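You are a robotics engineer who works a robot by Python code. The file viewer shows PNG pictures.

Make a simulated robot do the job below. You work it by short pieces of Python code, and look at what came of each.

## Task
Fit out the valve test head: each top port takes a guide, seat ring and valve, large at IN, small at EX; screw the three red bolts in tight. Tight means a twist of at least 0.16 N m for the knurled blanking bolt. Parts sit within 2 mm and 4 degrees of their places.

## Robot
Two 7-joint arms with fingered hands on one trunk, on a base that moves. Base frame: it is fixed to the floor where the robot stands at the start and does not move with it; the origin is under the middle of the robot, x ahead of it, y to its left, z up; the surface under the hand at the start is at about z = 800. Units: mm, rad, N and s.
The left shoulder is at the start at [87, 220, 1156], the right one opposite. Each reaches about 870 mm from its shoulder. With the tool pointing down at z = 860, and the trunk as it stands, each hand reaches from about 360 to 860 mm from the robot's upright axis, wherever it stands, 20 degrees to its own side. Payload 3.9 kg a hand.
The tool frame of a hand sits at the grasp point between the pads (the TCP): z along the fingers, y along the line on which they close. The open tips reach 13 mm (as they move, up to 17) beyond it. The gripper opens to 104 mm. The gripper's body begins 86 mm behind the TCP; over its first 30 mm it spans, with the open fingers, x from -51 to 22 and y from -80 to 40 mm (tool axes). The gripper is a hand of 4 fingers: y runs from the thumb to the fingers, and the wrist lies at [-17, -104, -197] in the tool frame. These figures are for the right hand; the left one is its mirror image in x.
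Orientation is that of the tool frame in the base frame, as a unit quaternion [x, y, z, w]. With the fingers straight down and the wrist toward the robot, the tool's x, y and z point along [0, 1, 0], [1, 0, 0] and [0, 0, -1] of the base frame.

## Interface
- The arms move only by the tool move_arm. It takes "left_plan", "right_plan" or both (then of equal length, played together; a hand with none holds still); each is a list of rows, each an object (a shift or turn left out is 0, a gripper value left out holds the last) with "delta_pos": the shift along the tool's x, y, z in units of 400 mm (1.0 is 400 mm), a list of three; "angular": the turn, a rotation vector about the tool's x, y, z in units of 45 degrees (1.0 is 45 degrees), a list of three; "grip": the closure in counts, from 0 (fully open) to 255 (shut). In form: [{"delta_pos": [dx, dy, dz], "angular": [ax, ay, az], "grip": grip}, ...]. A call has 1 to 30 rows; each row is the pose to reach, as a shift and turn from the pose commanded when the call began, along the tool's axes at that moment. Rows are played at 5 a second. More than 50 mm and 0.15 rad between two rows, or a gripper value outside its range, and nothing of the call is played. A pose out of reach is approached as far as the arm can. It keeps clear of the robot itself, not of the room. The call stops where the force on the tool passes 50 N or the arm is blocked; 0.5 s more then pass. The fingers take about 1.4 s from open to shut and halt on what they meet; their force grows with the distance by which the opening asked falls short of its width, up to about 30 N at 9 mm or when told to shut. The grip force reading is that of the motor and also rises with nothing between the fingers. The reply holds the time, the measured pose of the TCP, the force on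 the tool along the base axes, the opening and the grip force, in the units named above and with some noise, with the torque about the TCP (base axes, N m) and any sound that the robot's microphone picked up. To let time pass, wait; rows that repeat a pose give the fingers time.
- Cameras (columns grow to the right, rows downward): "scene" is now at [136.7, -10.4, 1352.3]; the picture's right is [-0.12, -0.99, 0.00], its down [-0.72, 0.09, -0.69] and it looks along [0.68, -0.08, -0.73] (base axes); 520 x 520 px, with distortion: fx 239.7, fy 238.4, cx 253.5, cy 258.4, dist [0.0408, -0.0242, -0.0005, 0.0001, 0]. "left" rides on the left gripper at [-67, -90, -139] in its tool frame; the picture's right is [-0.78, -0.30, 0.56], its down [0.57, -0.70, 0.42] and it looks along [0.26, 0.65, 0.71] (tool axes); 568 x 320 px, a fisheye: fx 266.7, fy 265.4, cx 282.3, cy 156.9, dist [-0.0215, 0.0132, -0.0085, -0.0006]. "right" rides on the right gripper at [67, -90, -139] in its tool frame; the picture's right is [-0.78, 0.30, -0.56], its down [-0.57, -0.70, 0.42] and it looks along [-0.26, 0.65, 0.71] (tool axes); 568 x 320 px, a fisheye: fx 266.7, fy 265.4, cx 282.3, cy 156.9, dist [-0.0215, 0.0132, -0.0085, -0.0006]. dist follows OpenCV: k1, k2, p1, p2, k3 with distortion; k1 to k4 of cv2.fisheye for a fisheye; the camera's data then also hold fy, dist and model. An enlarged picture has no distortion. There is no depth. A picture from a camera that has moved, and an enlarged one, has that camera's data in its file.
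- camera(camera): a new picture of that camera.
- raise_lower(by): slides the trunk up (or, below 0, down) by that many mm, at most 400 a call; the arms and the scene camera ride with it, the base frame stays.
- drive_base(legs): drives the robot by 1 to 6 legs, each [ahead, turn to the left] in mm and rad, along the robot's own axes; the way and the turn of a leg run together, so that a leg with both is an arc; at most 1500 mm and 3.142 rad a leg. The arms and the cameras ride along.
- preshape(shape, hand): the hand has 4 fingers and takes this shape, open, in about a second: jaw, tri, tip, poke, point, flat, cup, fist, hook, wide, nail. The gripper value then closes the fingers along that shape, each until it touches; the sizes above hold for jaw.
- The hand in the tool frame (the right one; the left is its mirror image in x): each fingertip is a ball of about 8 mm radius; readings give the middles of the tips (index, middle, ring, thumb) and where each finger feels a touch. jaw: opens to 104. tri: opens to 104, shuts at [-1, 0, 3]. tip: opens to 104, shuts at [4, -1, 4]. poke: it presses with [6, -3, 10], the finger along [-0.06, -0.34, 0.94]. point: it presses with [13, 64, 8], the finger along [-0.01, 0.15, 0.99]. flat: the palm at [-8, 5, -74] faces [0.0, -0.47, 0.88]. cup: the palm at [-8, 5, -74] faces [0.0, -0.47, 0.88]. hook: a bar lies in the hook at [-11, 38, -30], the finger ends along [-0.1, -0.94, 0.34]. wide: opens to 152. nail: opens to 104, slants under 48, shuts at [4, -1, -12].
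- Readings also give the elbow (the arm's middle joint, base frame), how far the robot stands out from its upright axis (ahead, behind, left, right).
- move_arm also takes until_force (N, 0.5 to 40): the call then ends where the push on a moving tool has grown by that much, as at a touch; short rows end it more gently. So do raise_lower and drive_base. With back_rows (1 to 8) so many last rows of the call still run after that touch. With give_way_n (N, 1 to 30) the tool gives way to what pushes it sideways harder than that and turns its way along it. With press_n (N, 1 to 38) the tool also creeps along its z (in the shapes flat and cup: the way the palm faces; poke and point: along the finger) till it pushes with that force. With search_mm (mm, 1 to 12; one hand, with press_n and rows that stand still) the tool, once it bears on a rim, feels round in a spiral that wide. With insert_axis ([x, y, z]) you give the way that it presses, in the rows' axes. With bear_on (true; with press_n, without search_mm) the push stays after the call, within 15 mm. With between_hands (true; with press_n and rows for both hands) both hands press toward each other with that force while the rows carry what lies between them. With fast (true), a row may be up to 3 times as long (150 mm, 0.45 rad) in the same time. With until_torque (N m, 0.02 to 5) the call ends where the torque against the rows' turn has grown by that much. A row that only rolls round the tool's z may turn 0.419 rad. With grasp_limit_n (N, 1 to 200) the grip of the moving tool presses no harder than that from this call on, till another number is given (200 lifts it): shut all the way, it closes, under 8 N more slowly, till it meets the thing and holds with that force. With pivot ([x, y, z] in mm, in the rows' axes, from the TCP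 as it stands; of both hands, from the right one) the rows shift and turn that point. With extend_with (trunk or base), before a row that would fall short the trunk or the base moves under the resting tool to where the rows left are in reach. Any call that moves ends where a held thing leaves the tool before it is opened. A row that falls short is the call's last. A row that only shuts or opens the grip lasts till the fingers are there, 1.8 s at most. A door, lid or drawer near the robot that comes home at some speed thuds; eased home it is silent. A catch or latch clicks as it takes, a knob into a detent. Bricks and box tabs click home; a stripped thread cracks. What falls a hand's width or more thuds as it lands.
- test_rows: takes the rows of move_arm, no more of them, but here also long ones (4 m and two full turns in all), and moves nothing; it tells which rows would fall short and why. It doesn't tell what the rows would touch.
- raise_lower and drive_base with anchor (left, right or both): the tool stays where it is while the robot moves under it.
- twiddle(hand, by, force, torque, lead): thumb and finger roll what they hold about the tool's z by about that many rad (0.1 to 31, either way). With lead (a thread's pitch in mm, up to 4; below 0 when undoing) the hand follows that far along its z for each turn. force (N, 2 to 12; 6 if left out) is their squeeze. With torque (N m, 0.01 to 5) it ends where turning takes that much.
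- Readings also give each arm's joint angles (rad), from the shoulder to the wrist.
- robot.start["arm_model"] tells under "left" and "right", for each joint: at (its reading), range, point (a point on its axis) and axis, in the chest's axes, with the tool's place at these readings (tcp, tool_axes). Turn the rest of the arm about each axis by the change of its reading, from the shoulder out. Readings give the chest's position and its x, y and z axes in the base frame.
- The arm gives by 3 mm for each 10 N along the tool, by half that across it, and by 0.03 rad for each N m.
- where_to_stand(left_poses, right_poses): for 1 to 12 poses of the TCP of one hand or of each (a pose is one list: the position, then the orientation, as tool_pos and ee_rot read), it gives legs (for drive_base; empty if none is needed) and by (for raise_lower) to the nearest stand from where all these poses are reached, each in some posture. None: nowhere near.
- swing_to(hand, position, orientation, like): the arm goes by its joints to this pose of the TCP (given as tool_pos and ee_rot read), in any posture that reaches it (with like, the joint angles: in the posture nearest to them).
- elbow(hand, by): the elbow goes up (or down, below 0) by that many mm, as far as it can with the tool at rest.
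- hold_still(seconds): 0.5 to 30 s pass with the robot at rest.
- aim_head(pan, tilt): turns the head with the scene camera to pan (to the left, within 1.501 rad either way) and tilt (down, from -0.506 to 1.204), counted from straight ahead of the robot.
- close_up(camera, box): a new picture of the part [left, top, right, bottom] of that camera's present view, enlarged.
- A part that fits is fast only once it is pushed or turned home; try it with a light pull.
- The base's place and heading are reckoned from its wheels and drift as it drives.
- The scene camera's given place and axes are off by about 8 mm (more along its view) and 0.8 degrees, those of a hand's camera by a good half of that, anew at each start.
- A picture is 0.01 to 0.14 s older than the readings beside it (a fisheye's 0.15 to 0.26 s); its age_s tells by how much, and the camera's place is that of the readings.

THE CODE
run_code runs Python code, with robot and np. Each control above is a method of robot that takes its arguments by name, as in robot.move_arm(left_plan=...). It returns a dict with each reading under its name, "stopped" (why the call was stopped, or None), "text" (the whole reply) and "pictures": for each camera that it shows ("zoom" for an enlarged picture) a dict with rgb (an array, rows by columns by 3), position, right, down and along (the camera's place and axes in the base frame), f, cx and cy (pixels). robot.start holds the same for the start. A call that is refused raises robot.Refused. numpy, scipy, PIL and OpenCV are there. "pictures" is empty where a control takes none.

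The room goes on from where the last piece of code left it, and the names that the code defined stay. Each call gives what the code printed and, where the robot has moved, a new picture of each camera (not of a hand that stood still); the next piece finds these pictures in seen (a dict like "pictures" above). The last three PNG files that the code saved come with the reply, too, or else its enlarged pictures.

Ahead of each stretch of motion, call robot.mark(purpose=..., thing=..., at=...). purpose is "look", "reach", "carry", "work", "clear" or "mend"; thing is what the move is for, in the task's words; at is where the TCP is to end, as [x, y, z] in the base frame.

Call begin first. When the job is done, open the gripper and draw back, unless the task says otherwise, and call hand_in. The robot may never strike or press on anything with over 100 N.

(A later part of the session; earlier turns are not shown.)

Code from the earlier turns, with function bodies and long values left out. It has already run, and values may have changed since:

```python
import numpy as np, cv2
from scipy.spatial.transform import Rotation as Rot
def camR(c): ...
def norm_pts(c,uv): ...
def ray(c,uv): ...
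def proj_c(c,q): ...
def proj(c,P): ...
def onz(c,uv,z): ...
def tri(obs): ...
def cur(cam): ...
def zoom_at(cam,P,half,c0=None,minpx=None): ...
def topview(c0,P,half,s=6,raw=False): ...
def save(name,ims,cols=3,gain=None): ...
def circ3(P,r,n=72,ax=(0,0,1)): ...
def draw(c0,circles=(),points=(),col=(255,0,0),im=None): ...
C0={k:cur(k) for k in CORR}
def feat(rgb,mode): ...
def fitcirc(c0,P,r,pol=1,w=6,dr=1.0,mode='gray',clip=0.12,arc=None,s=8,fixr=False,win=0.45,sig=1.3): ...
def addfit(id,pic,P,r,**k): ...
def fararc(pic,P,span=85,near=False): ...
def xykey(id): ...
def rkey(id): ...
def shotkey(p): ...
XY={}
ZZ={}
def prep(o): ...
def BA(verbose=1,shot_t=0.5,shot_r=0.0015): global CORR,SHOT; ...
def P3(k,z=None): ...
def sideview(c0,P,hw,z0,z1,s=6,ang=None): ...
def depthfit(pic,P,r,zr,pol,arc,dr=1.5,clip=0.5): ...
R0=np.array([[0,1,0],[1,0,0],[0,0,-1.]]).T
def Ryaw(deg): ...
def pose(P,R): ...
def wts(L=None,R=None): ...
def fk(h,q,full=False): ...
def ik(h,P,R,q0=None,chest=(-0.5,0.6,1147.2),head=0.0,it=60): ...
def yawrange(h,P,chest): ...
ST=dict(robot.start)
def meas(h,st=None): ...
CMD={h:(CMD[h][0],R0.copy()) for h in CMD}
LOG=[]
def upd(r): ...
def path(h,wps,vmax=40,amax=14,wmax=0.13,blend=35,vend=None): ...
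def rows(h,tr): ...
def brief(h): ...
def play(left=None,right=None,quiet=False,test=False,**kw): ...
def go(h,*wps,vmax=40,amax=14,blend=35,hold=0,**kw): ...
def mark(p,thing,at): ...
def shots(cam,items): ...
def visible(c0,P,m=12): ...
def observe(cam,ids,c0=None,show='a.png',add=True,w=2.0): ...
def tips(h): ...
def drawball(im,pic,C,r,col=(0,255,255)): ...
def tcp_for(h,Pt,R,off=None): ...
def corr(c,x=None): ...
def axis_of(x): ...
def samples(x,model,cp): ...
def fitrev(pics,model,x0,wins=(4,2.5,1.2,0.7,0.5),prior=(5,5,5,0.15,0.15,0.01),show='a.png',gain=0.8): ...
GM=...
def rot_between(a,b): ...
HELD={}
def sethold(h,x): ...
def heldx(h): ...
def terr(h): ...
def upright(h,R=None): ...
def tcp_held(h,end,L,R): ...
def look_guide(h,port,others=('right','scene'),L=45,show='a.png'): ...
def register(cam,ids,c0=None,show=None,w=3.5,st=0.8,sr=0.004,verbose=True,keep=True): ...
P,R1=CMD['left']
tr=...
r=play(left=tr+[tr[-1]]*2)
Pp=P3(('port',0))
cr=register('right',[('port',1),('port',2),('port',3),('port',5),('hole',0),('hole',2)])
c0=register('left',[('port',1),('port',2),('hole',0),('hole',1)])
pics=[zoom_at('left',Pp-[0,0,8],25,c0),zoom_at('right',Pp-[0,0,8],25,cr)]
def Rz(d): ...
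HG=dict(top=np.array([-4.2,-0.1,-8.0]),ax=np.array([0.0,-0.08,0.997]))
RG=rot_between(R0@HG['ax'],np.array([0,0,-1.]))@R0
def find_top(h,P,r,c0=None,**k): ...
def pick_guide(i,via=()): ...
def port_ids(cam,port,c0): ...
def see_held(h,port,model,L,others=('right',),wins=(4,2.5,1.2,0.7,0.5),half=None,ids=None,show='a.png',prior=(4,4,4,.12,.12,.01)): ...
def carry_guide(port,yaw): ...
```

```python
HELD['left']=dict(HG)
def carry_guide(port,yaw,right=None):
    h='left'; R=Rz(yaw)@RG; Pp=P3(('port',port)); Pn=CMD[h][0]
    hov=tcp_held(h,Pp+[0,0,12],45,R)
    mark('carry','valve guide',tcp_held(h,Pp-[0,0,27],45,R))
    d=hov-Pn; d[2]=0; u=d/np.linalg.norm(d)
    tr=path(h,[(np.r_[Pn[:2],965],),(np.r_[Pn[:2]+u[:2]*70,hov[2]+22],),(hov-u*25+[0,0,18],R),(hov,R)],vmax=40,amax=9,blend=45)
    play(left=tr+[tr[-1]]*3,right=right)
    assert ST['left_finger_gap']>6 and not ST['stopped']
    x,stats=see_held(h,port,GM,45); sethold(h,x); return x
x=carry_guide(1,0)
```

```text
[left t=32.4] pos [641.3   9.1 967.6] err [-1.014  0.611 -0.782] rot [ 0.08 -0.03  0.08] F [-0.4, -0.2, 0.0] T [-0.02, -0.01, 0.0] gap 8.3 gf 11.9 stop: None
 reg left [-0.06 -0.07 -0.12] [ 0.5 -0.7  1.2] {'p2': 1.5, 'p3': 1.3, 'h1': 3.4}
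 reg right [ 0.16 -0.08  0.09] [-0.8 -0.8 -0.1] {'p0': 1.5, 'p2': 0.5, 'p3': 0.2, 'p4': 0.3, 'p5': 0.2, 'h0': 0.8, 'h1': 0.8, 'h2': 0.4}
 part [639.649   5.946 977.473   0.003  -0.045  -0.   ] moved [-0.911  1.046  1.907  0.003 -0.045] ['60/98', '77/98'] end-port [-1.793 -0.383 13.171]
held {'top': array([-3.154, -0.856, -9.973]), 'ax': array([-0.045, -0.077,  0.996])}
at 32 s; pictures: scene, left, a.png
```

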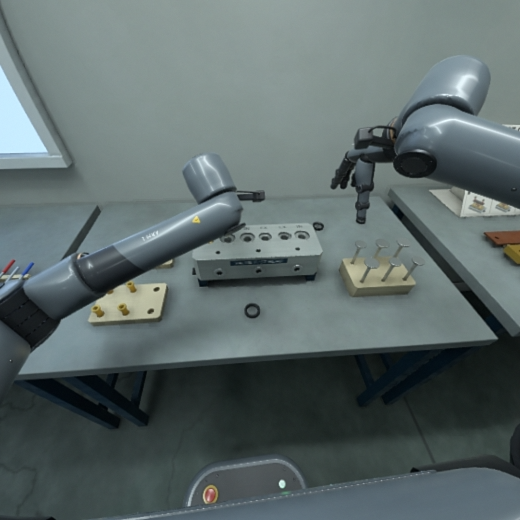

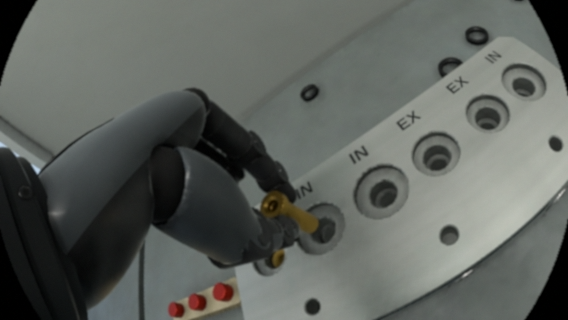

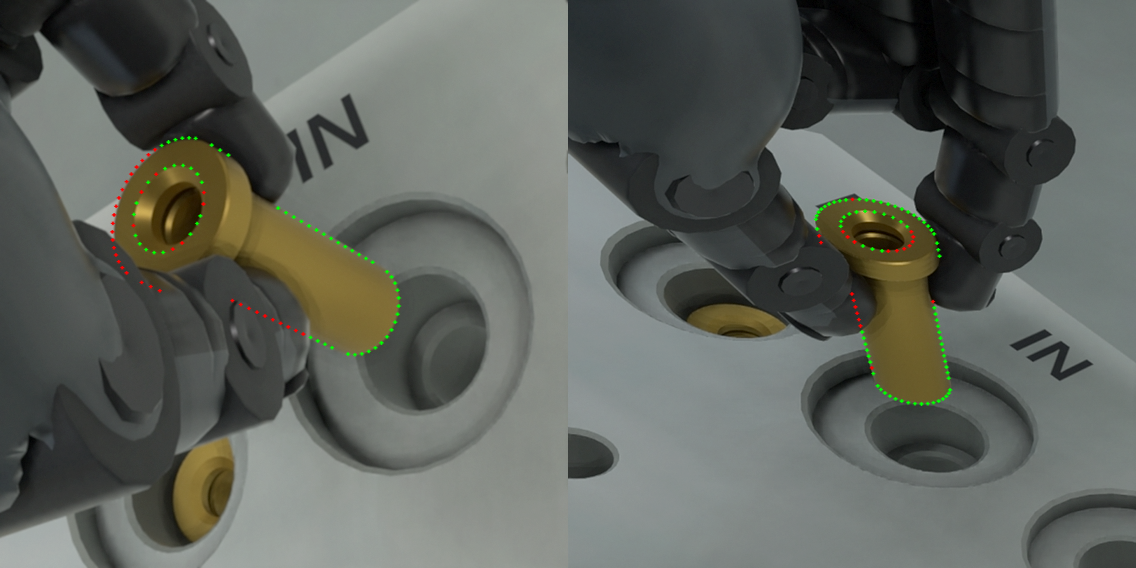

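```python
def insert_guide(port,others=('right',)):
    h='left'; R1=upright(h); Pp=P3(('port',port)); e=terr(h)*[0.7,0.7,0.5]
    A=tcp_held(h,Pp+[0,0,2],45,R1)-e; B=tcp_held(h,Pp-[0,0,11],45,R1)-e
    go(h,(A,R1),(B,R1),vmax=12,amax=8,blend=6,hold=3)
    x,stats=see_held(h,port,GM,45,others,wins=(2.5,1.2,0.7,0.5),prior=(2,2,2,.03,.03,.01))
    end=x[:3]+axis_of(x)*45; d=Pp-end; P,R1=CMD[h]
    assert np.hypot(*d[:2])<3.2
    D=meas(h)[0][2]-(Pp[2]+9.3)
    tr=[(P+[d[0],d[1],-dz],R1,255) for dz in D*np.array([.13,.33,.53,.7,.85,1])]
    r=play(left=tr+[tr[-1]],until_force=4)
    print('end depth',Pp[2]-(end[2]-(D+Pp[2]+9.3-meas(h)[0][2])))
    return r
def release_guide(extra=()):
    P,R1=CMD['left']
    mark('clear','valve guide',P+[0,0,50])
    tr=[(P+[0,0,0.5],R1,212),(P+[0,0,2.5],R1,195),(P+[0,0,4.5],R1,180),(P+[0,0,8],R1,175),(P+[0,0,18],R1,172),(P+[0,0,32],R1,172),(P+[0,0,42],R1,172)]
    r=play(left=tr)
def check_guide(port,cams=('right',)):
    Pp=P3(('port',port)); ims=[]
    for cam in cams:
        c0=cur(cam); register(cam,port_ids(cam,port,c0),c0,keep=False,verbose=False)
        ims.append(draw(zoom_at(cam,Pp-[0,0,8],25,c0),[(Pp-[0,0,17.7],9.5),(Pp-[0,0,17.7],5.7)]))
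    save('b.png',ims,gain=0.7)
r=insert_guide(1)
if not r['stopped']:
    release_guide(); check_guide(1)
```

```text
[left t=33.9] pos [641.9   7.4 944.7] err [-2.006 -0.06   0.686] rot [-0.25 -0.04  0.01] F [-0.9, -0.9, -0.3] T [-0.01, 0.0, -0.04] gap 8.3 gf 11.8 stop: None
 reg left [-0.06  0.01 -0.12] [ 0.4 -0.9 -0.2] {'p2': 2.1, 'p3': 1.4, 'h1': 3.4}
 reg right [ 0.16 -0.1   0.08] [-0.4 -0.6  0.1] {'p2': 0.1, 'p3': 0.3, 'p4': 0.3, 'p5': 0.3, 'h0': 0.3, 'h1': 0.8, 'h2': 0.3}
 part [641.488   3.458 953.481  -0.005  -0.008  -0.   ] moved [ 1.209 -0.344 -0.944 -0.005 -0.008] ['51/98', '65/98'] end-port [ -0.295  -1.19  -10.865]
[left t=35.5] pos [643.2   6.7 927.8] err [-1.    -1.95  -0.162] rot [-0.25 -0.04  0.01] F [0.2, 0.0, 0.7] T [0.04, 0.01, -0.02] gap 8.3 gf 11.9 stop: None
end depth 27.765443325378442
[left t=38.2] pos [642.7   8.8 969.6] err [-1.5    0.15  -0.362] rot [-0.24 -0.03 -0.15] F [1.0, -0.1, 0.6] T [0.0, -0.05, -0.01] gap 33.9 gf 0.1 stop: None
at 38 s; pictures: scene, left, a.png, b.png
```

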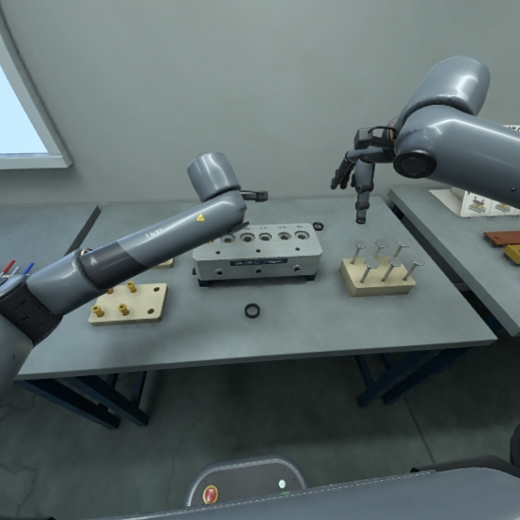

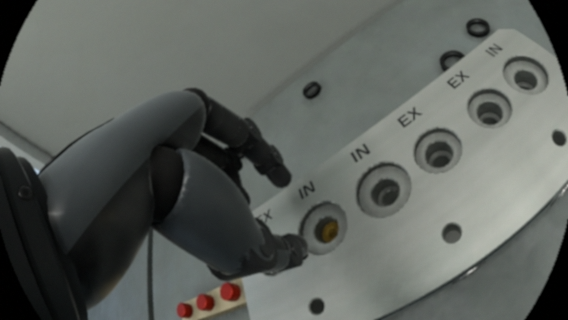

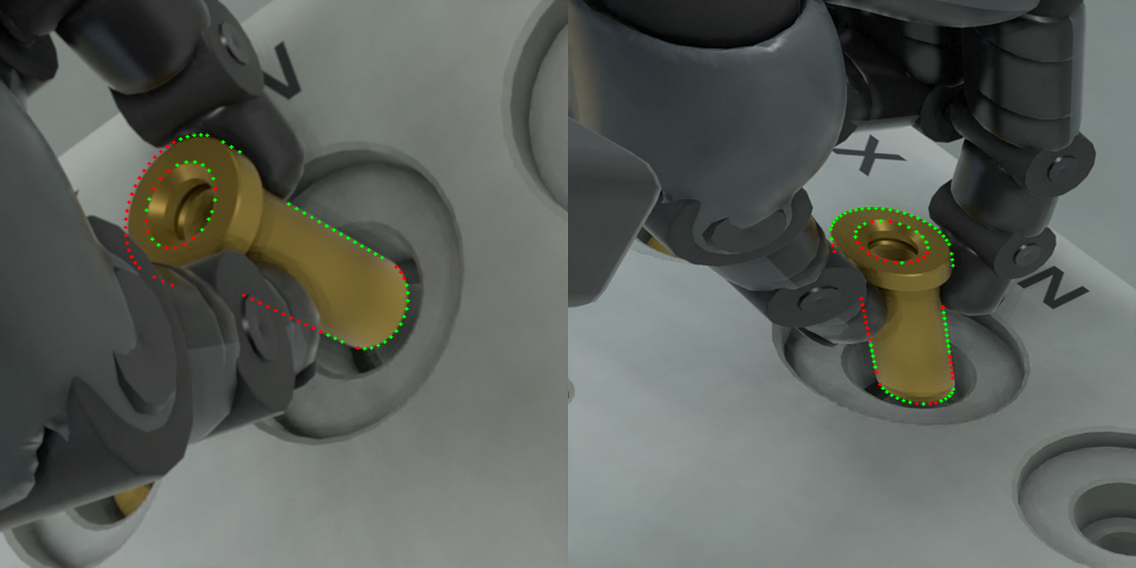

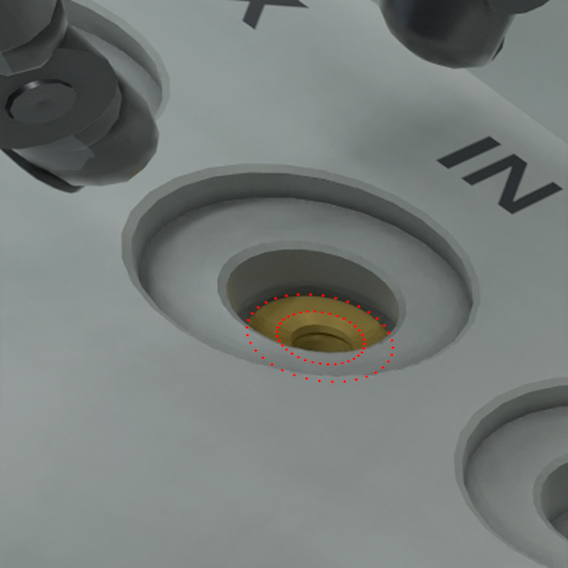

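```python
CAMT={'right':(np.array([67,-90,-139.]),np.array([[-0.78,0.30,-0.56],[-0.57,-0.70,0.42],[-0.26,0.65,0.71]]).T),'left':(np.array([-67,-90,-139.]),np.array([[-0.78,-0.30,0.56],[0.57,-0.70,0.42],[0.26,0.65,0.71]]).T)}
def fakecam(h,P,R):
    c=dict(C0[h]); t,A=CAMT[h]; c['position']=np.array(P)+R@t; c['right'],c['down'],c['along']=(R@A).T; return c
for P,y in [((600,-400,1060),35),((620,-400,1040),45),((600,-410,1050),25)]:
    c=fakecam('right',P,Ryaw(y)); print(P,y,c['position'],proj(c,[P3(('port',i),940) for i in (0,2,5)]+[P3(('hole',0)),P3(('hole',2))]).round().tolist())
    print(ik('right',P,Ryaw(y),q0=ST['right_joint angles']))
tr=path('right',[((610,-400,1050),Ryaw(40))]); print(play(right=tr,test=True))
for p,y in [(3,0),(5,-15),(5,-25),(5,0)]:
    print(p,y,ik('left',tcp_held('left',P3(('port',p))+[0,0,-27],45,Rz(y)@RG),Rz(y)@RG,q0=ST['left_joint angles']))
```

```text
(600, -400, 1060) 35 [ 487.847 -396.739 1199.   ] [[148.0, -18.0], [157.0, 13.0], [181.0, 86.0], [118.0, -2.0], [134.0, 86.0]]
(array([ 0.874,  1.573, -0.602,  1.637,  1.88 , -1.17 , -0.31 ]), np.float64(0.00801330574520798))
(620, -400, 1040) 45 [ 508.984 -416.263 1179.   ] [[180.0, -22.0], [184.0, 8.0], [196.0, 78.0], [149.0, -11.0], [149.0, 73.0]]
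(array([ 0.932,  1.43 , -0.62 ,  1.463,  1.898, -1.269, -0.549]), np.float64(0.003168096496661967))
(600, -410, 1050) 25 [ 490.117 -387.313 1189.   ] [[107.0, -26.0], [120.0, 5.0], [154.0, 76.0], [78.0, -5.0], [106.0, 84.0]]
(array([ 0.831,  1.63 , -0.627,  1.711,  1.793, -1.072, -0.107]), np.float64(0.05031129526805289))
every row is in reach
right fingertips at the last pose, as now bent (base frame): [[646.0, -353.0, 1046.0], [661.0, -370.0, 1045.0], [677.0, -389.0, 1049.0], [562.0, -439.0, 1048.0]]
3 0 (array([ 1.148,  0.291, -1.082,  1.476,  0.452, -1.476,  1.288]), np.float64(0.0032484612894614676))
5 -15 (array([ 1.291,  0.068, -1.131,  1.177,  0.552, -1.255,  1.112]), np.float64(0.002672725718047336))
5 -25 (array([ 1.279,  0.115, -1.119,  1.214,  0.628, -1.156,  0.936]), np.float64(0.00182328632319832))
5 0 (array([ 1.329, -0.026, -1.142,  1.069,  0.491, -1.401,  1.339]), np.float64(0.027049394717954596))
at 38 s; pictures: scene
```

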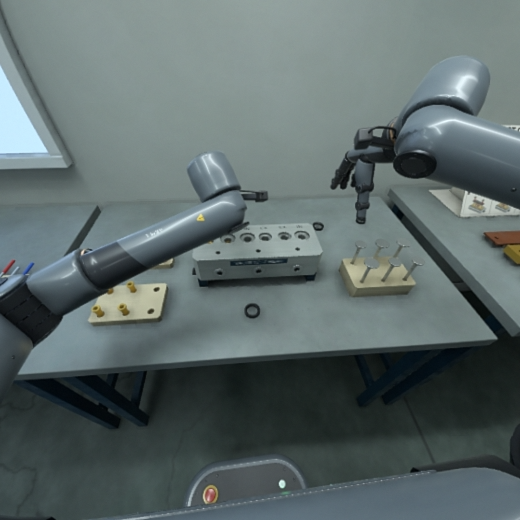

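```python
for P,y in [((600,-390,1100),40),((600,-380,1100),60),((620,-370,1110),70),((560,-380,1120),50),((560,-370,1130),20)]:
    c=fakecam('right',P,Ryaw(y)); print(P,y,c['position'],proj(c,[P3(('port',i),940) for i in (2,3,5)]+[P3(('hole',0)),P3(('hole',2))]).round().tolist(),ik('right',P,Ryaw(y),q0=ST['right_joint angles'])[0])
def pick_guide(i,via=(),right=None):
    h='left'; G=P3(('guide',i)); tgt=G+[0,0,1.5]-RG@HG['top']
    mark('reach','valve guide',tgt)
    tr=path(h,list(via)+[(tgt+[0,0,75],RG,172),(tgt+[0,0,32],RG,172)],vmax=42,amax=14,blend=45)
    play(left=tr+[tr[-1]]*3,right=right)
    c0=cur(h); f=find_top(h,G,5.7,c0,pol=1,w=4,dr=0.3,clip=0.2)
    d=f['P']-G; print('guide seen',d,f['r'],f['n'])
    assert f['n']>35 and np.linalg.norm(d)<4.5
    tgt=tgt+d; P=tgt-terr(h)*[1,1,0.5]
    tr=path(h,[(P,RG,178)],vmax=15,amax=9)
    play(left=tr+[(P,RG,188),(P,RG,255)],grasp_limit_n=12)
    print('tgt',tgt,ST['left_fingertips'][0],ST['left_fingertips'][3],ST['left_touch'])
    assert 6.5<ST['left_finger_gap']<15
    HELD[h]=dict(HG)
    return f
HG['top']=np.array([-3.6,-0.5,-8.5])
f=pick_guide(1,via=[(np.array([612,130,985.]),RG,172)])
x=carry_guide(2,0)
```

```text
(600, -390, 1100) 40 [ 487.989 -396.526 1239.   ] [[168.0, 37.0], [173.0, 57.0], [186.0, 110.0], [132.0, 17.0], [143.0, 107.0]] [ 0.97   1.522 -0.569  1.57   1.902 -1.309 -0.369]
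(600, -380, 1100) 60 [ 496.976 -424.442 1239.   ] [[229.0, 56.0], [228.0, 75.0], [228.0, 126.0], [201.0, 30.0], [189.0, 111.0]] [ 1.057  1.386 -0.561  1.388  1.986 -1.521 -0.722]
(620, -370, 1110) 70 [ 526.259 -431.657 1249.   ] [[244.0, 72.0], [240.0, 90.0], [230.0, 139.0], [221.0, 44.0], [195.0, 120.0]] [ 1.203  1.229 -0.593  1.171  1.947 -1.68  -0.897]
(560, -380, 1120) 50 [ 450.824 -405.877 1259.   ] [[216.0, 57.0], [219.0, 77.0], [227.0, 128.0], [183.0, 33.0], [188.0, 119.0]] [ 0.938  1.615 -0.511  1.633  2.071 -1.375 -0.514]
(560, -370, 1130) 20 [ 452.512 -337.822 1269.   ] [[125.0, 54.0], [137.0, 75.0], [169.0, 125.0], [81.0, 43.0], [127.0, 135.0]] [ 0.901  1.77  -0.54   1.894  1.822 -1.166  0.145]
[left t=41.3] pos [562.5 270.  874. ] err [ 1.183 -0.966 -0.976] rot [-0.08 -0.03 -0.08] F [0.4, 0.6, 0.1] T [0.0, 0.01, -0.01] gap 33.4 gf 0.1 stop: None
guide seen [ 0.003 -1.483  0.   ] 5.676880523920555 55
[left t=43.9] pos [559.9 269.6 842.5] err [-0.237 -0.849 -0.965] rot [-0.08  0.13 -0.08] F [0.4, -0.7, -0.1] T [-0.02, 0.02, -0.03] gap 10.5 gf 9.5 stop: None
tgt [561.32  269.483 842.976] [-8.5, 10.1, 4.0] [1.1, -13.1, 2.4] [[-4.9, 6.1, 2.3], None, None, [0.6, -7.9, 3.7]]
[left t=47.6] pos [635.9 -36.5 976.6] err [0. 0. 0.] rot [0. 0. 0.] F [0.5, -0.4, -0.2] T [0.0, 0.04, 0.0] gap 0.0 gf 1.6 stop: stopped in row 17 (left hand): the held thing left the tool; the commanded pose is now the measured one
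Traceback (most recent call last):
  File "code42", line 21, in <module>
    x=carry_guide(2,0)
  File "code39", line 10, in carry_guide
    assert ST['left_finger_gap']>6 and not ST['stopped']
           ^^^^^^^^^^^^^^^^^^^^^^^^^^^^^^^^^^^^^^^^^^^^^
AssertionError
at 48 s; pictures: scene, left, 292_zoom.png
```

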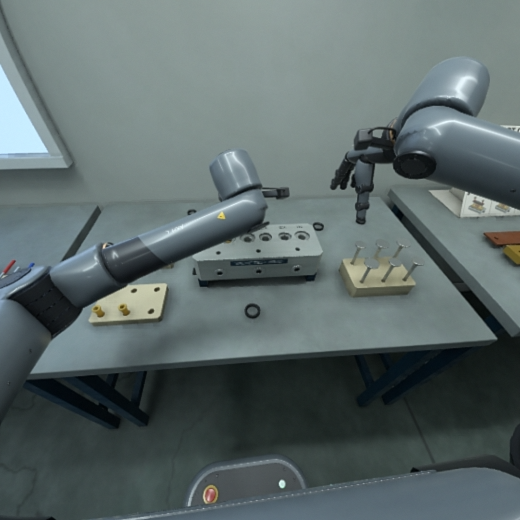

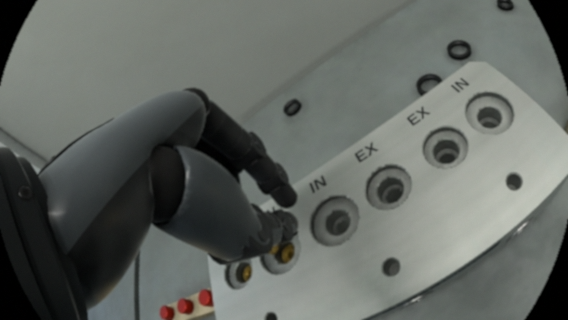

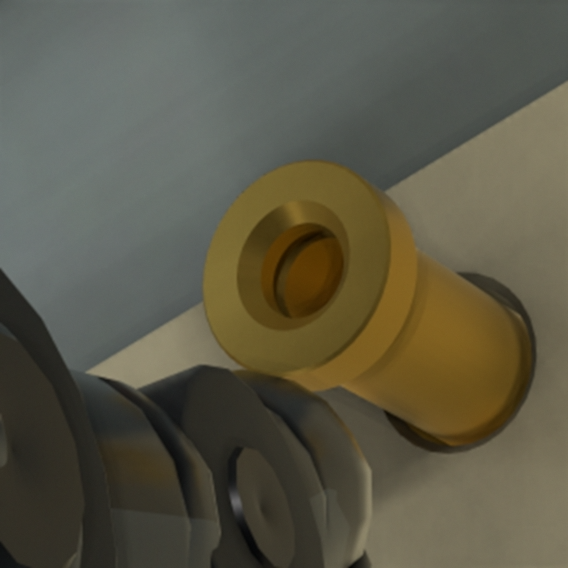

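```python
print(LOG[-1]['text'])
zs=[zoom_at('left',[640,10,925],70),zoom_at('right',[640,10,925],90),zoom_at('scene',[620,30,900],200)]
save('a.png',[z['rgb'] for z in zs],gain=0.8)
save('b.png',[cur('right')['rgb']],gain=0.8)
```

```text
clock: 47.6
left_tool_pos: [635.9, -36.5, 976.6]
left_ee_rot: [0.707, 0.706, 0.027, 0.027]
left_ft_force: [0.5, -0.4, -0.2]
left_wrist_torque: [0.0, 0.04, 0.0]
left_finger_gap: 0.0
left_finger_force: 1.6
left_shape: tip
left_fingertips: [[-6.9, 7.5, 5.2], [10.6, -4.2, -46.8], [30.3, -7.7, -53.7], [0.3, -9.1, 3.4]]
left_joint angles: [1.127, 0.473, -0.988, 1.686, 0.536, -1.559, 1.225]
left_elbow: [357.3, 276.6, 1061.5]
right_tool_pos: [550.1, -255.0, 1086.0]
right_ee_rot: [0.708, 0.707, 0.0, 0.0]
right_ft_force: [1.1, -0.8, 0.3]
right_wrist_torque: [-0.03, 0.03, 0.01]
right_finger_gap: 103.7
right_finger_force: 0.0
right_shape: jaw
right_fingertips: [[11.3, 59.5, 3.6], [-10.7, 60.1, 3.2], [-35.1, 60.2, 0.3], [-0.1, -59.9, 1.4]]
right_joint angles: [0.97, 1.593, -0.658, 2.238, 1.318, -1.306, 0.972]
right_elbow: [181.5, -492.1, 1203.3]
left joints allow a turn about the tool's z of: [2.269, -1.745]
trunk travel left (down, up): [-601.0, 339.0]
robot x, y, heading: [3.4, 0.7, 0.001]
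stands out: [676.0, 235.0, 343.0, 561.0]
chest position: [-0.1, 0.8, 1148.7]
chest axes: [[1.0, 0.0001, 0.0001], [-0.0001, 1.0, -0.0005], [-0.0001, 0.0005, 1.0]]
head pan, tilt: [-0.119, 0.815]
stopped in row 17 (left hand): the held thing left the tool; the commanded pose is now the measured one
at 48 s; pictures: a.png, b.png
```

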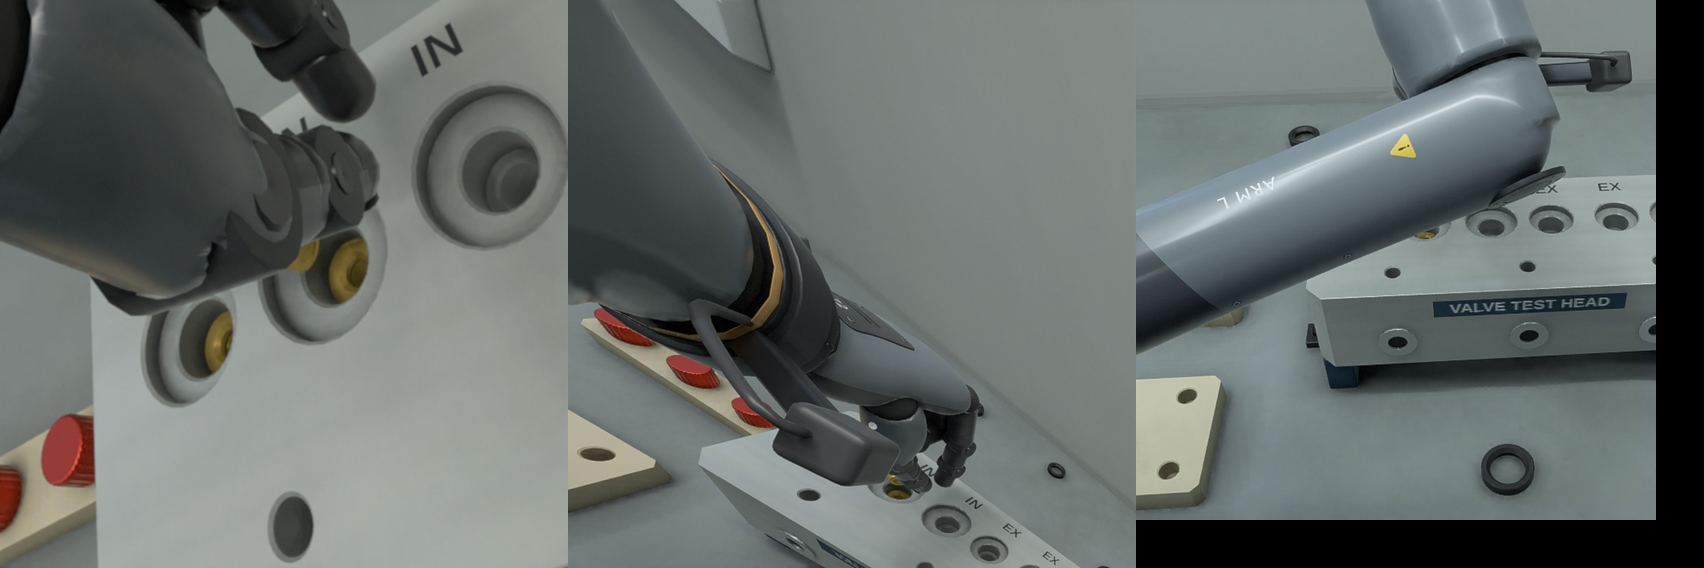

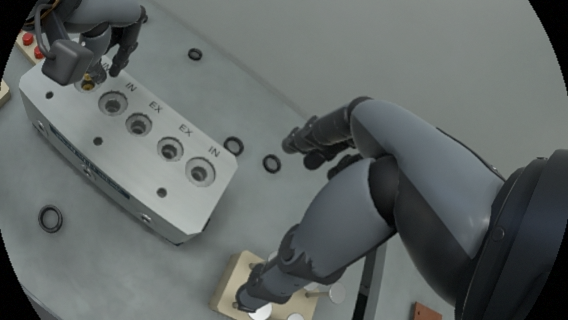

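```python
P=np.array([640,85,1015.])
mark('mend','valve guide',P)
go('left',(CMD['left'][0]+[0,15,35],RG,200),(P,RG,150),hold=3)
c0=cur('left'); cr=cur('right')
zs=[zoom_at('left',[650,20,925],60,c0),zoom_at('right',[650,20,925],60,cr),zoom_at('scene',[650,20,925],70)]
save('a.png',[z['rgb'] for z in zs],gain=0.8)
```

```text
[left t=49.7] pos [ 640.    86.7 1014.1] err [ 0.   1.7 -0.9] rot [ 0.    0.21 -0.08] F [0.1, 0.1, 0.2] T [0.03, 0.02, -0.01] gap 40.5 gf 0.1 stop: None
at 50 s; pictures: scene, left, a.png
```

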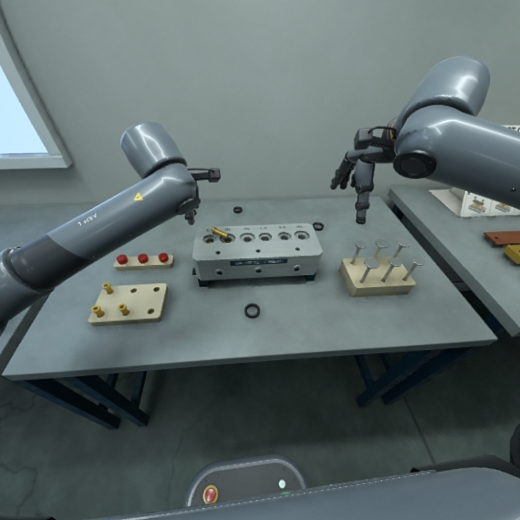

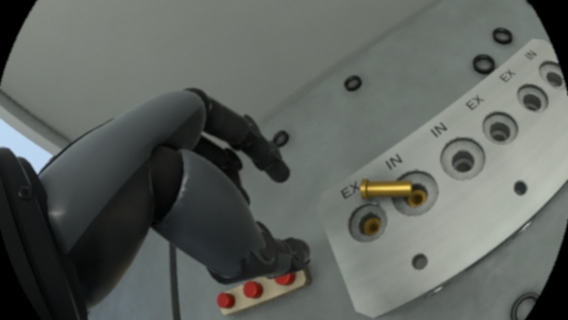

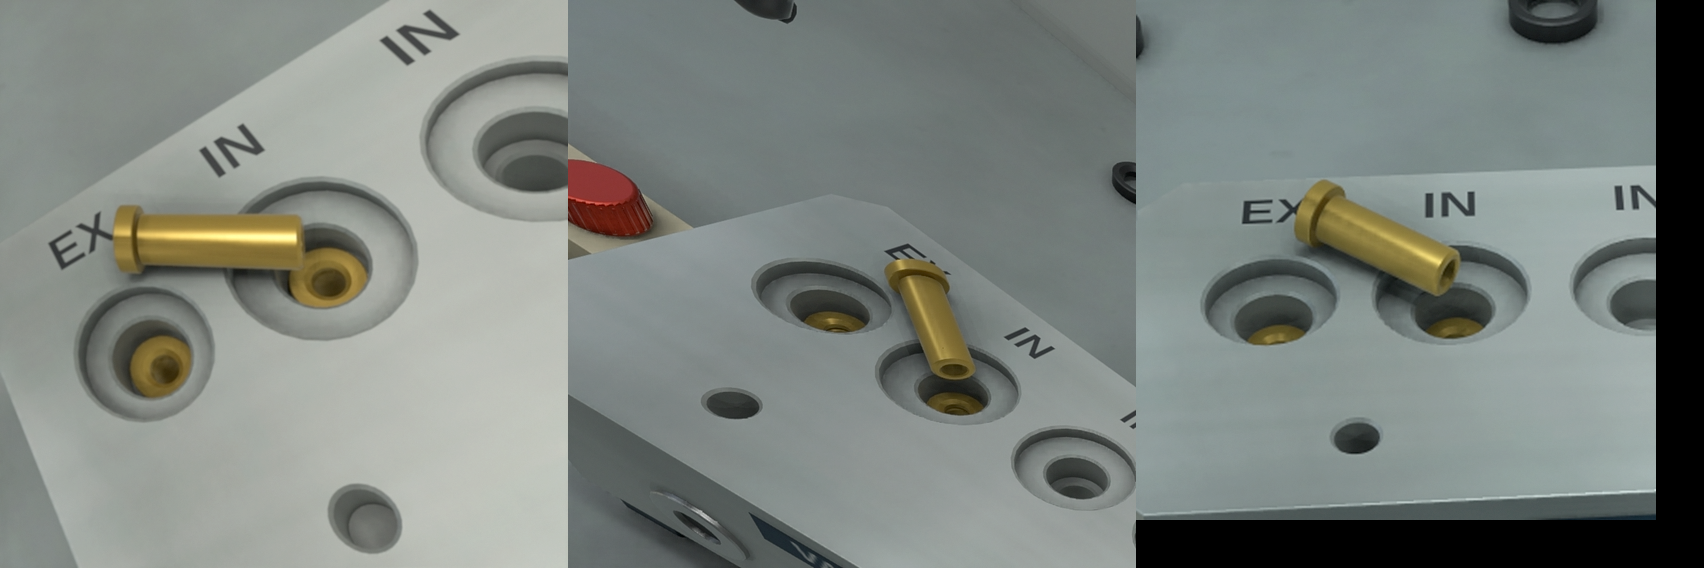

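```python
AXR=[np.eye(3)]
def axis_of(x): u=AXR[0]@np.array([x[3],x[4],-1.]); return u/np.linalg.norm(u)
c0=register('left',[('port',0),('port',2),('port',3),('hole',0),('hole',1)])
cr=register('right',[('port',2),('port',3),('port',5),('hole',0),('hole',2)])
cs=register('scene',[('hole',0),('hole',1),('hole',2),('port',2)])
zs=[zoom_at('left',[650,20,925],60,c0),zoom_at('right',[650,20,925],60,cr),zoom_at('scene',[650,20,925],70,cs)]
E,e=tri([(corr(zs[1]),(955-568,370)),(corr(zs[2]),(1448-1136,272))]); print(E,e)
T=onz(corr(zs[0]),(119,238),928.8)[0]; print(T,np.linalg.norm(E-T))
a=(E-T)/np.linalg.norm(E-T); AXR[0]=rot_between(np.array([0,0,-1.]),a)
GML=[dict(t='circ',s=0.3,r=9.5,arc='far',mode='yel',pol=-1,thr=0.3),dict(t='side',s=(1,4),r=9.5,n=4,mode='yel',pol=-1,thr=0.3),
     dict(t='side',s=(8,42),r=6.8,n=16,mode='yel',pol=-1,thr=0.3),dict(t='circ',s=44.3,r=6.8,arc='far',mode='yel',pol=-1,thr=0.3,n=10),dict(t='circ',s=44.3,r=6.8,arc='near',mode='yel',pol=-1,thr=0.3,n=10)]
pics=[zoom_at(c,(E+T)/2,35,k) for c,k in (('left',c0),('right',cr),('scene',cs))]
xl,sd,stats,_=fitrev(pics,GML,np.r_[T,0,0,0],wins=(3,1.5,0.7,0.5))
Tl=xl[:3].copy(); al=axis_of(xl); AXR[0]=np.eye(3)
print(Tl,al,sd,stats,'top surface',ZZ['port'])
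save('b.png',[zoom_at('scene',meas('left')[0]+[0,0,40],80,cs)['rgb'],zoom_at('left',meas('left')[0]+[10,10,30],55,c0)['rgb']],gain=0.6)
```

```text
reg left [ 0.04 -0.13  0.21] [-0.6 -0.2 -1. ] {'p0': 4.4, 'p2': 2.1, 'p3': 1.0, 'h0': 3.3, 'h1': 0.6}
 reg right [ 0.13 -0.01  0.04] [ 0.3 -0.2 -0.3] {'p2': 0.2, 'p3': 0.3, 'p5': 0.2, 'h0': 0.2, 'h2': 0.1}
 reg scene [ 0.05  0.01 -0.05] [-0.   0.  -0.1] {'h0': 0.4, 'h1': 0.5, 'h2': 0.3, 'p2': 0.4}
[645.432   4.432 922.041] [0.8, 0.8]
[670.261  41.09  928.8  ] 44.788127793895804
[668.461  41.063 928.291] [-0.561 -0.824 -0.08 ] [0.146 0.103 0.244 0.005 0.005 0.01 ] ['13/84', '50/84', '42/84'] top surface 919.348044244869
at 50 s; pictures: a.png, b.png
```

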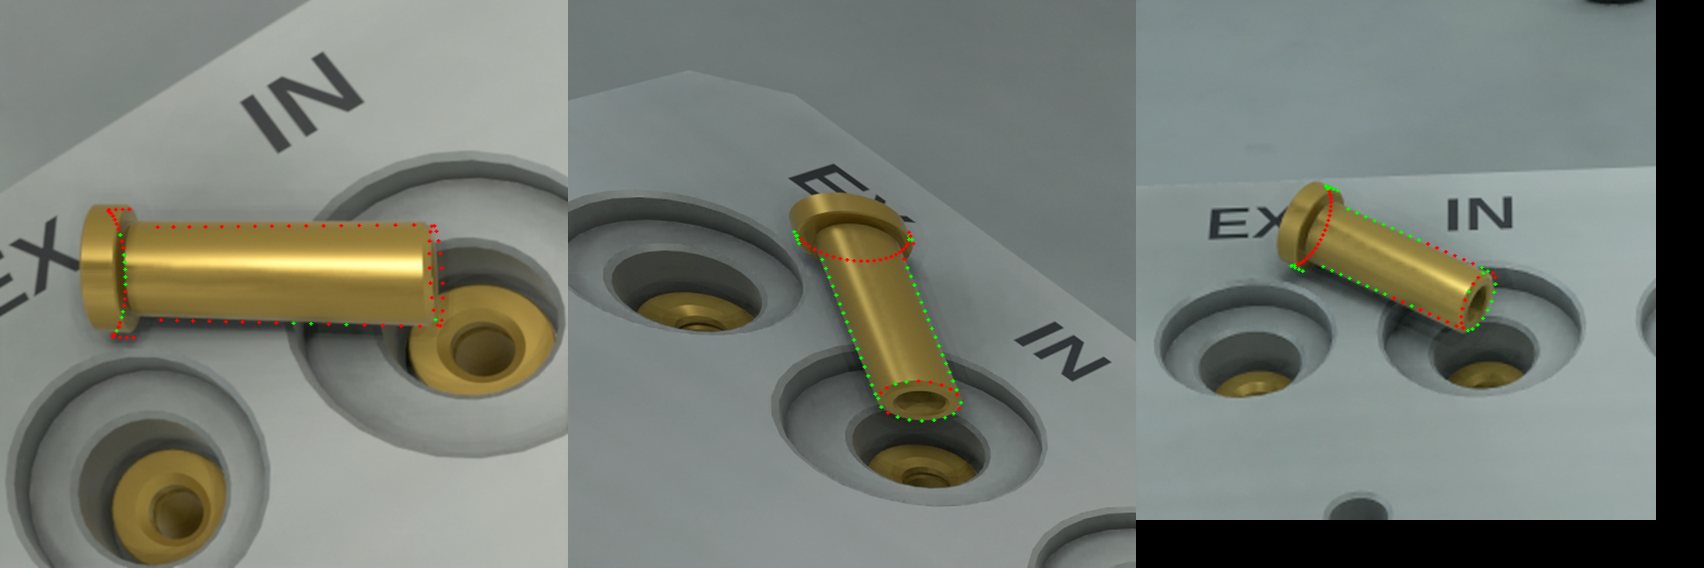

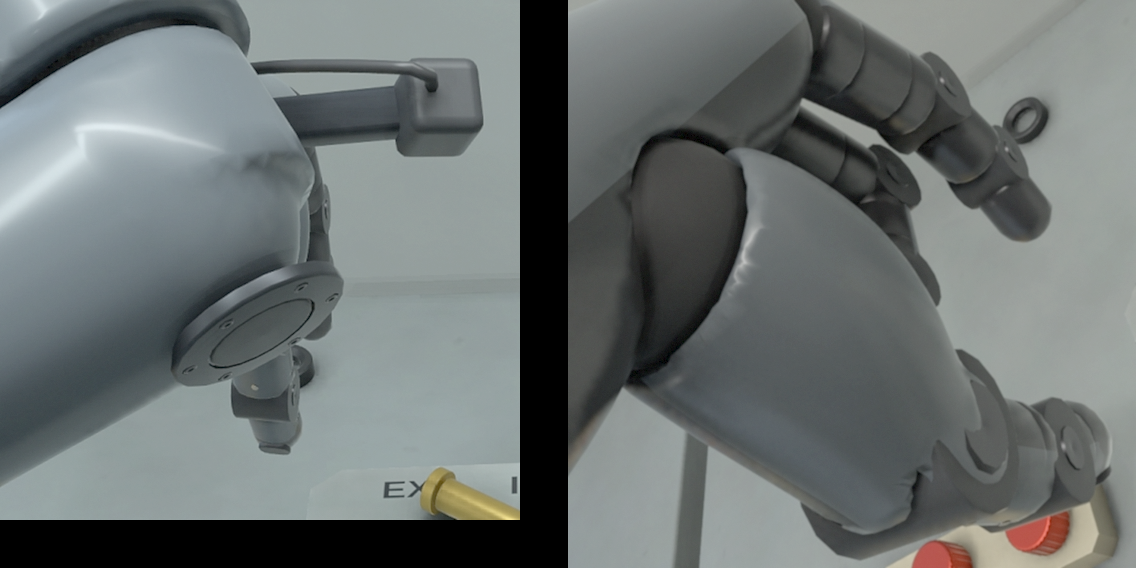

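```python
upd(robot.hold_still(seconds=0.8))
c0=register('left',[('port',2),('port',3),('hole',0),('hole',1)])
cr=register('right',[('port',2),('port',3),('port',5),('hole',0),('hole',2)])
cs=register('scene',[('hole',0),('hole',1),('hole',2),('port',2)])
GML[0]=dict(t='circ',s=0.3,r=9.5,arc='far',mode='yel',pol=-1,thr=0.3,span=85); GML.append(dict(t='circ',s=0.3,r=9.5,arc='near',mode='yel',pol=-1,thr=0.3))
GML=GML[1:]
AXR[0]=rot_between(np.array([0,0,-1.]),al)
pics=[zoom_at(c,Tl+al*22,35,k) for c,k in (('left',c0),('right',cr),('scene',cs))]
xl,sd,stats,_=fitrev(pics,GML,np.r_[Tl-al*1.5,0,0,0],wins=(2,1.5,0.7,0.5))
Tl=xl[:3].copy(); al=axis_of(xl); AXR[0]=np.eye(3)
print(Tl,al,sd,stats)
# tool-frame pinch line and standard guide axis
pt=np.array([-9.2,23.0,1.7]); pt/=np.linalg.norm(pt); BC=np.array([-3.6,-1.2,3.2])
zt_=np.array([0,0,1.]); zt_-=pt*(zt_@pt); zt_/=np.linalg.norm(zt_); qt=np.cross(pt,zt_)
pw=np.cross([0,0,1.],al); pw/=np.linalg.norm(pw); pw*=np.sign(pw[0]); ah=al*[1,1,0]; ah/=np.linalg.norm(ah)
def Rlying(th):
    zw=np.sin(np.radians(th))*ah+np.cos(np.radians(th))*np.array([0,0,-1.])
    return np.array([np.cross(pw,zw),pw,zw]).T@np.array([qt,pt,zt_])
for th in (35,42):
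    R=Rlying(th); C=Tl+al*11; P=C-R@BC
    print(th,'pick',P,R[:,2],ik('left',P,R,q0=ST['left_joint angles']))
    for nm,v in {'ringtip':(30,-7,-54),'midknuckle':(11,32,-35),'ringknuckle':(38,30,-42),'body':(51,40,-86),'body2':(51,-80,-86),'wrist':(17,-104,-197)}.items(): print('   ',nm,P+R@np.array(v))
    ax=R.T@al; top=R.T@(Tl-P); Ru=rot_between(al,np.array([0,0,-1.]))@R
    for y in (30,15,0,-20,-40,-60):
        R2=Rz(y)@Ru; P2=P3(('port',2))+[0,0,18]-R2@top
        q,e=ik('left',P2,R2,q0=ST['left_joint angles']); print('  place yaw',y,q.round(2),round(e,1),'cam',(P2+R2@CAMT['left'][0]).round(),'wrist',(P2+R2@np.array([17,-104,-197])).round())
```

```text
reg left [-0.04 -0.04 -0.05] [-0.9  0.5 -0.6] {'p2': 0.4, 'p3': 0.9, 'h0': 0.4, 'h1': 0.5}
 reg right [ 0.15 -0.02  0.04] [ 0.2 -0.3 -0.4] {'p2': 0.2, 'p3': 0.3, 'p5': 0.3, 'h0': 0.2, 'h2': 0.2}
 reg scene [ 0.04  0.01 -0.05] [-0.  0. -0.] {'h0': 0.4, 'h1': 0.5, 'h2': 0.3, 'p2': 0.4}
[668.952  41.916 928.836] [-0.554 -0.825 -0.112] [0.103 0.073 0.168 0.006 0.005 0.01 ] ['65/84', '66/84', '69/84']
35 pick [665.236  37.178 928.031] [-0.262 -0.513 -0.817] (array([ 0.872,  0.616, -0.619,  1.513,  1.178, -1.164,  0.743]), np.float64(0.001948565387025444))
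    ringtip [675.954  91.298 956.687]
    midknuckle [706.298  56.732 945.397]
    ringknuckle [709.151  83.089 936.498]
    body [731.698 114.061 963.653]
    body2 [616.64  142.142 982.967]
    wrist [ 619.061  176.636 1096.357]
  place yaw 30 [ 1.4  -0.07 -1.5   0.88  0.38 -1.88  1.21] 0.0 cam [ 560. -210.  949.] wrist [ 513. -199. 1040.]
  place yaw 15 [ 1.34  0.14 -1.5   1.25  0.23 -1.8   1.14] 0.0 cam [ 522. -184.  949.] wrist [ 479. -162. 1040.]
  place yaw 0 [ 1.27  0.31 -1.48  1.49  0.09 -1.63  1.05] 0.1 cam [ 492. -149.  949.] wrist [ 456. -116. 1040.]
  place yaw -20 [ 1.15  0.52 -1.43  1.71 -0.06 -1.31  0.89] 0.0 cam [467. -92. 949.] wrist [ 444.  -49. 1040.]
  place yaw -40 [ 1.01  0.68 -1.31  1.81 -0.11 -0.89  0.68] 0.1 cam [463. -30. 949.] wrist [ 457.   18. 1040.]
  place yaw -60 [ 0.94  0.79 -1.22  1.81  0.1  -0.44  0.35] 0.0 cam [481.  29. 949.] wrist [ 491.   76. 1040.]
42 pick [665.245  37.191 927.428] [-0.316 -0.592 -0.741] (array([ 0.86 ,  0.598, -0.571,  1.453,  1.286, -1.162,  0.701]), np.float64(0.0057655558699026095))
    ringtip [677.7    93.895 949.667]
    midknuckle [707.325  58.259 939.895]
    ringknuckle [709.475  83.571 928.202]
    body [733.709 117.053 950.489]
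    body2 [620.134 147.341 974.641]
    wrist [ 630.14   193.117 1083.533]
  place yaw 30 [ 1.38  0.   -1.43  1.    0.38 -1.88  1.26] 0.1 cam [ 561. -206.  969.] wrist [ 514. -185. 1058.]
  place yaw 15 [ 1.31  0.19 -1.43  1.31  0.26 -1.77  1.17] 0.1 cam [ 523. -180.  969.] wrist [ 484. -147. 1058.]
  place yaw 0 [ 1.24  0.35 -1.42  1.54  0.15 -1.6   1.06] 0.0 cam [ 494. -145.  969.] wrist [ 464. -104. 1058.]
  place yaw -20 [ 1.13  0.53 -1.36  1.73  0.05 -1.27  0.87] 0.0 cam [470. -90. 969.] wrist [ 457.  -40. 1058.]
  place yaw -40 [ 1.01  0.68 -1.26  1.82  0.08 -0.88  0.61] 0.0 cam [467. -29. 969.] wrist [ 471.   22. 1058.]
  place yaw -60 [ 1.    0.8  -1.22  1.83  0.39 -0.49  0.21] 0.1 cam [485.  29. 969.] wrist [ 506.   75. 1058.]
at 51 s; pictures: scene, a.png
```

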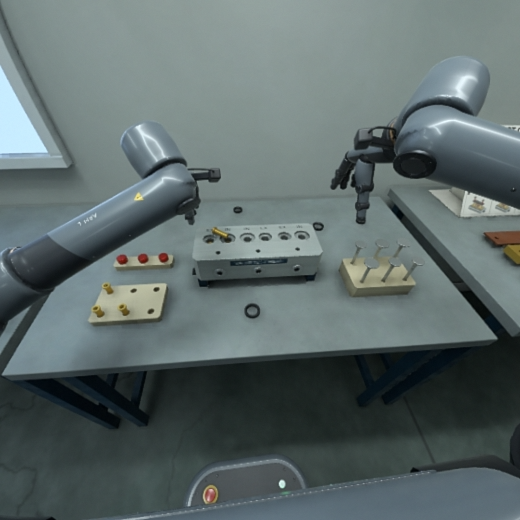

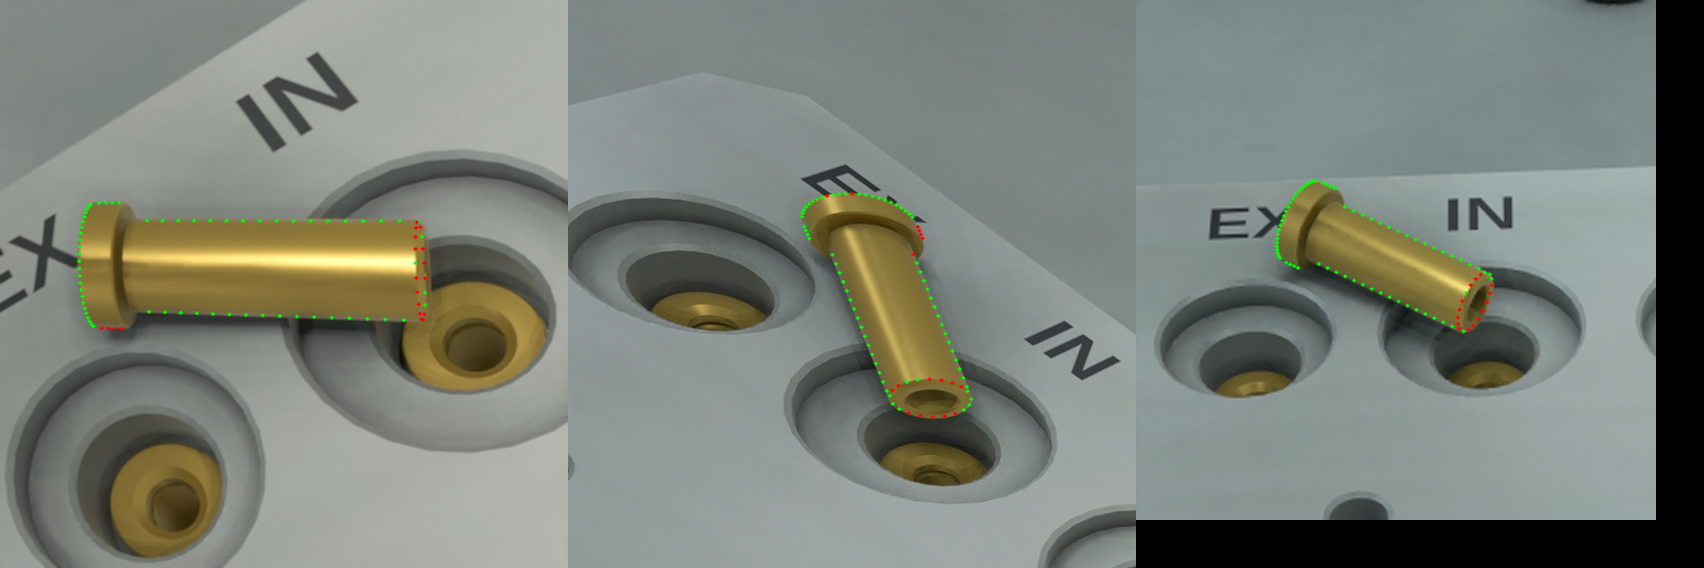

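```python
Rl=Rlying(40); Cl=Tl+al*11.5; Pl=Cl-Rl@BC
mark('mend','valve guide',Pl)
go('left',(Pl+[5,15,55],Rl,180),(Pl+[0,0,22],Rl,186),vmax=30,amax=12,hold=5)
print(tips('left'),Cl)
c0=register('left',[('port',2),('port',3),('hole',0),('hole',1),('port',0)])
cr=register('right',[('port',2),('port',3),('port',5),('hole',0),('hole',2)])
cs=register('scene',[('hole',0),('hole',1),('hole',2),('port',2)])
ims=[]; tp=tips('left')
for c,k in (('left',c0),('right',cr),('scene',cs)):
    z=zoom_at(c,Cl+[0,0,15],40,k); im=draw(z,[(Tl,9.5,al),(Tl+al*45,6.8,al)]); drawball(im,z,tp[0],8); drawball(im,z,tp[3],8); ims.append(im)
save('a.png',ims,gain=0.7)
```

```text
[left t=53.6] pos [665.7  39.8 950.1] err [0.731 3.019 0.556] rot [0.02 0.17 0.17] F [-0.4, -0.2, 0.3] T [0.0, 0.03, -0.03] gap 26.3 gf 0.1 stop: None
[[683.219  25.935 949.229]
 [677.104  75.537 979.771]
 [676.877  96.091 973.921]
 [642.942  44.244 952.62 ]] [662.577  32.432 927.546]
 reg left [ 0.14 -0.29 -0.08] [-0.6  0.2 -0.7] {'p2': 1.0, 'p3': 1.1, 'h0': 2.7, 'h1': 1.0}
 reg right [ 0.14 -0.03  0.04] [ 0.2 -0.2 -0.4] {'p2': 0.2, 'p3': 0.3, 'p5': 0.2, 'h0': 0.2, 'h2': 0.2}
 reg scene [ 0.05  0.01 -0.05] [-0.   0.1 -0.1] {'h0': 0.4, 'h1': 0.4, 'h2': 0.3, 'p2': 0.5}
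at 54 s; pictures: scene, left, a.png
```

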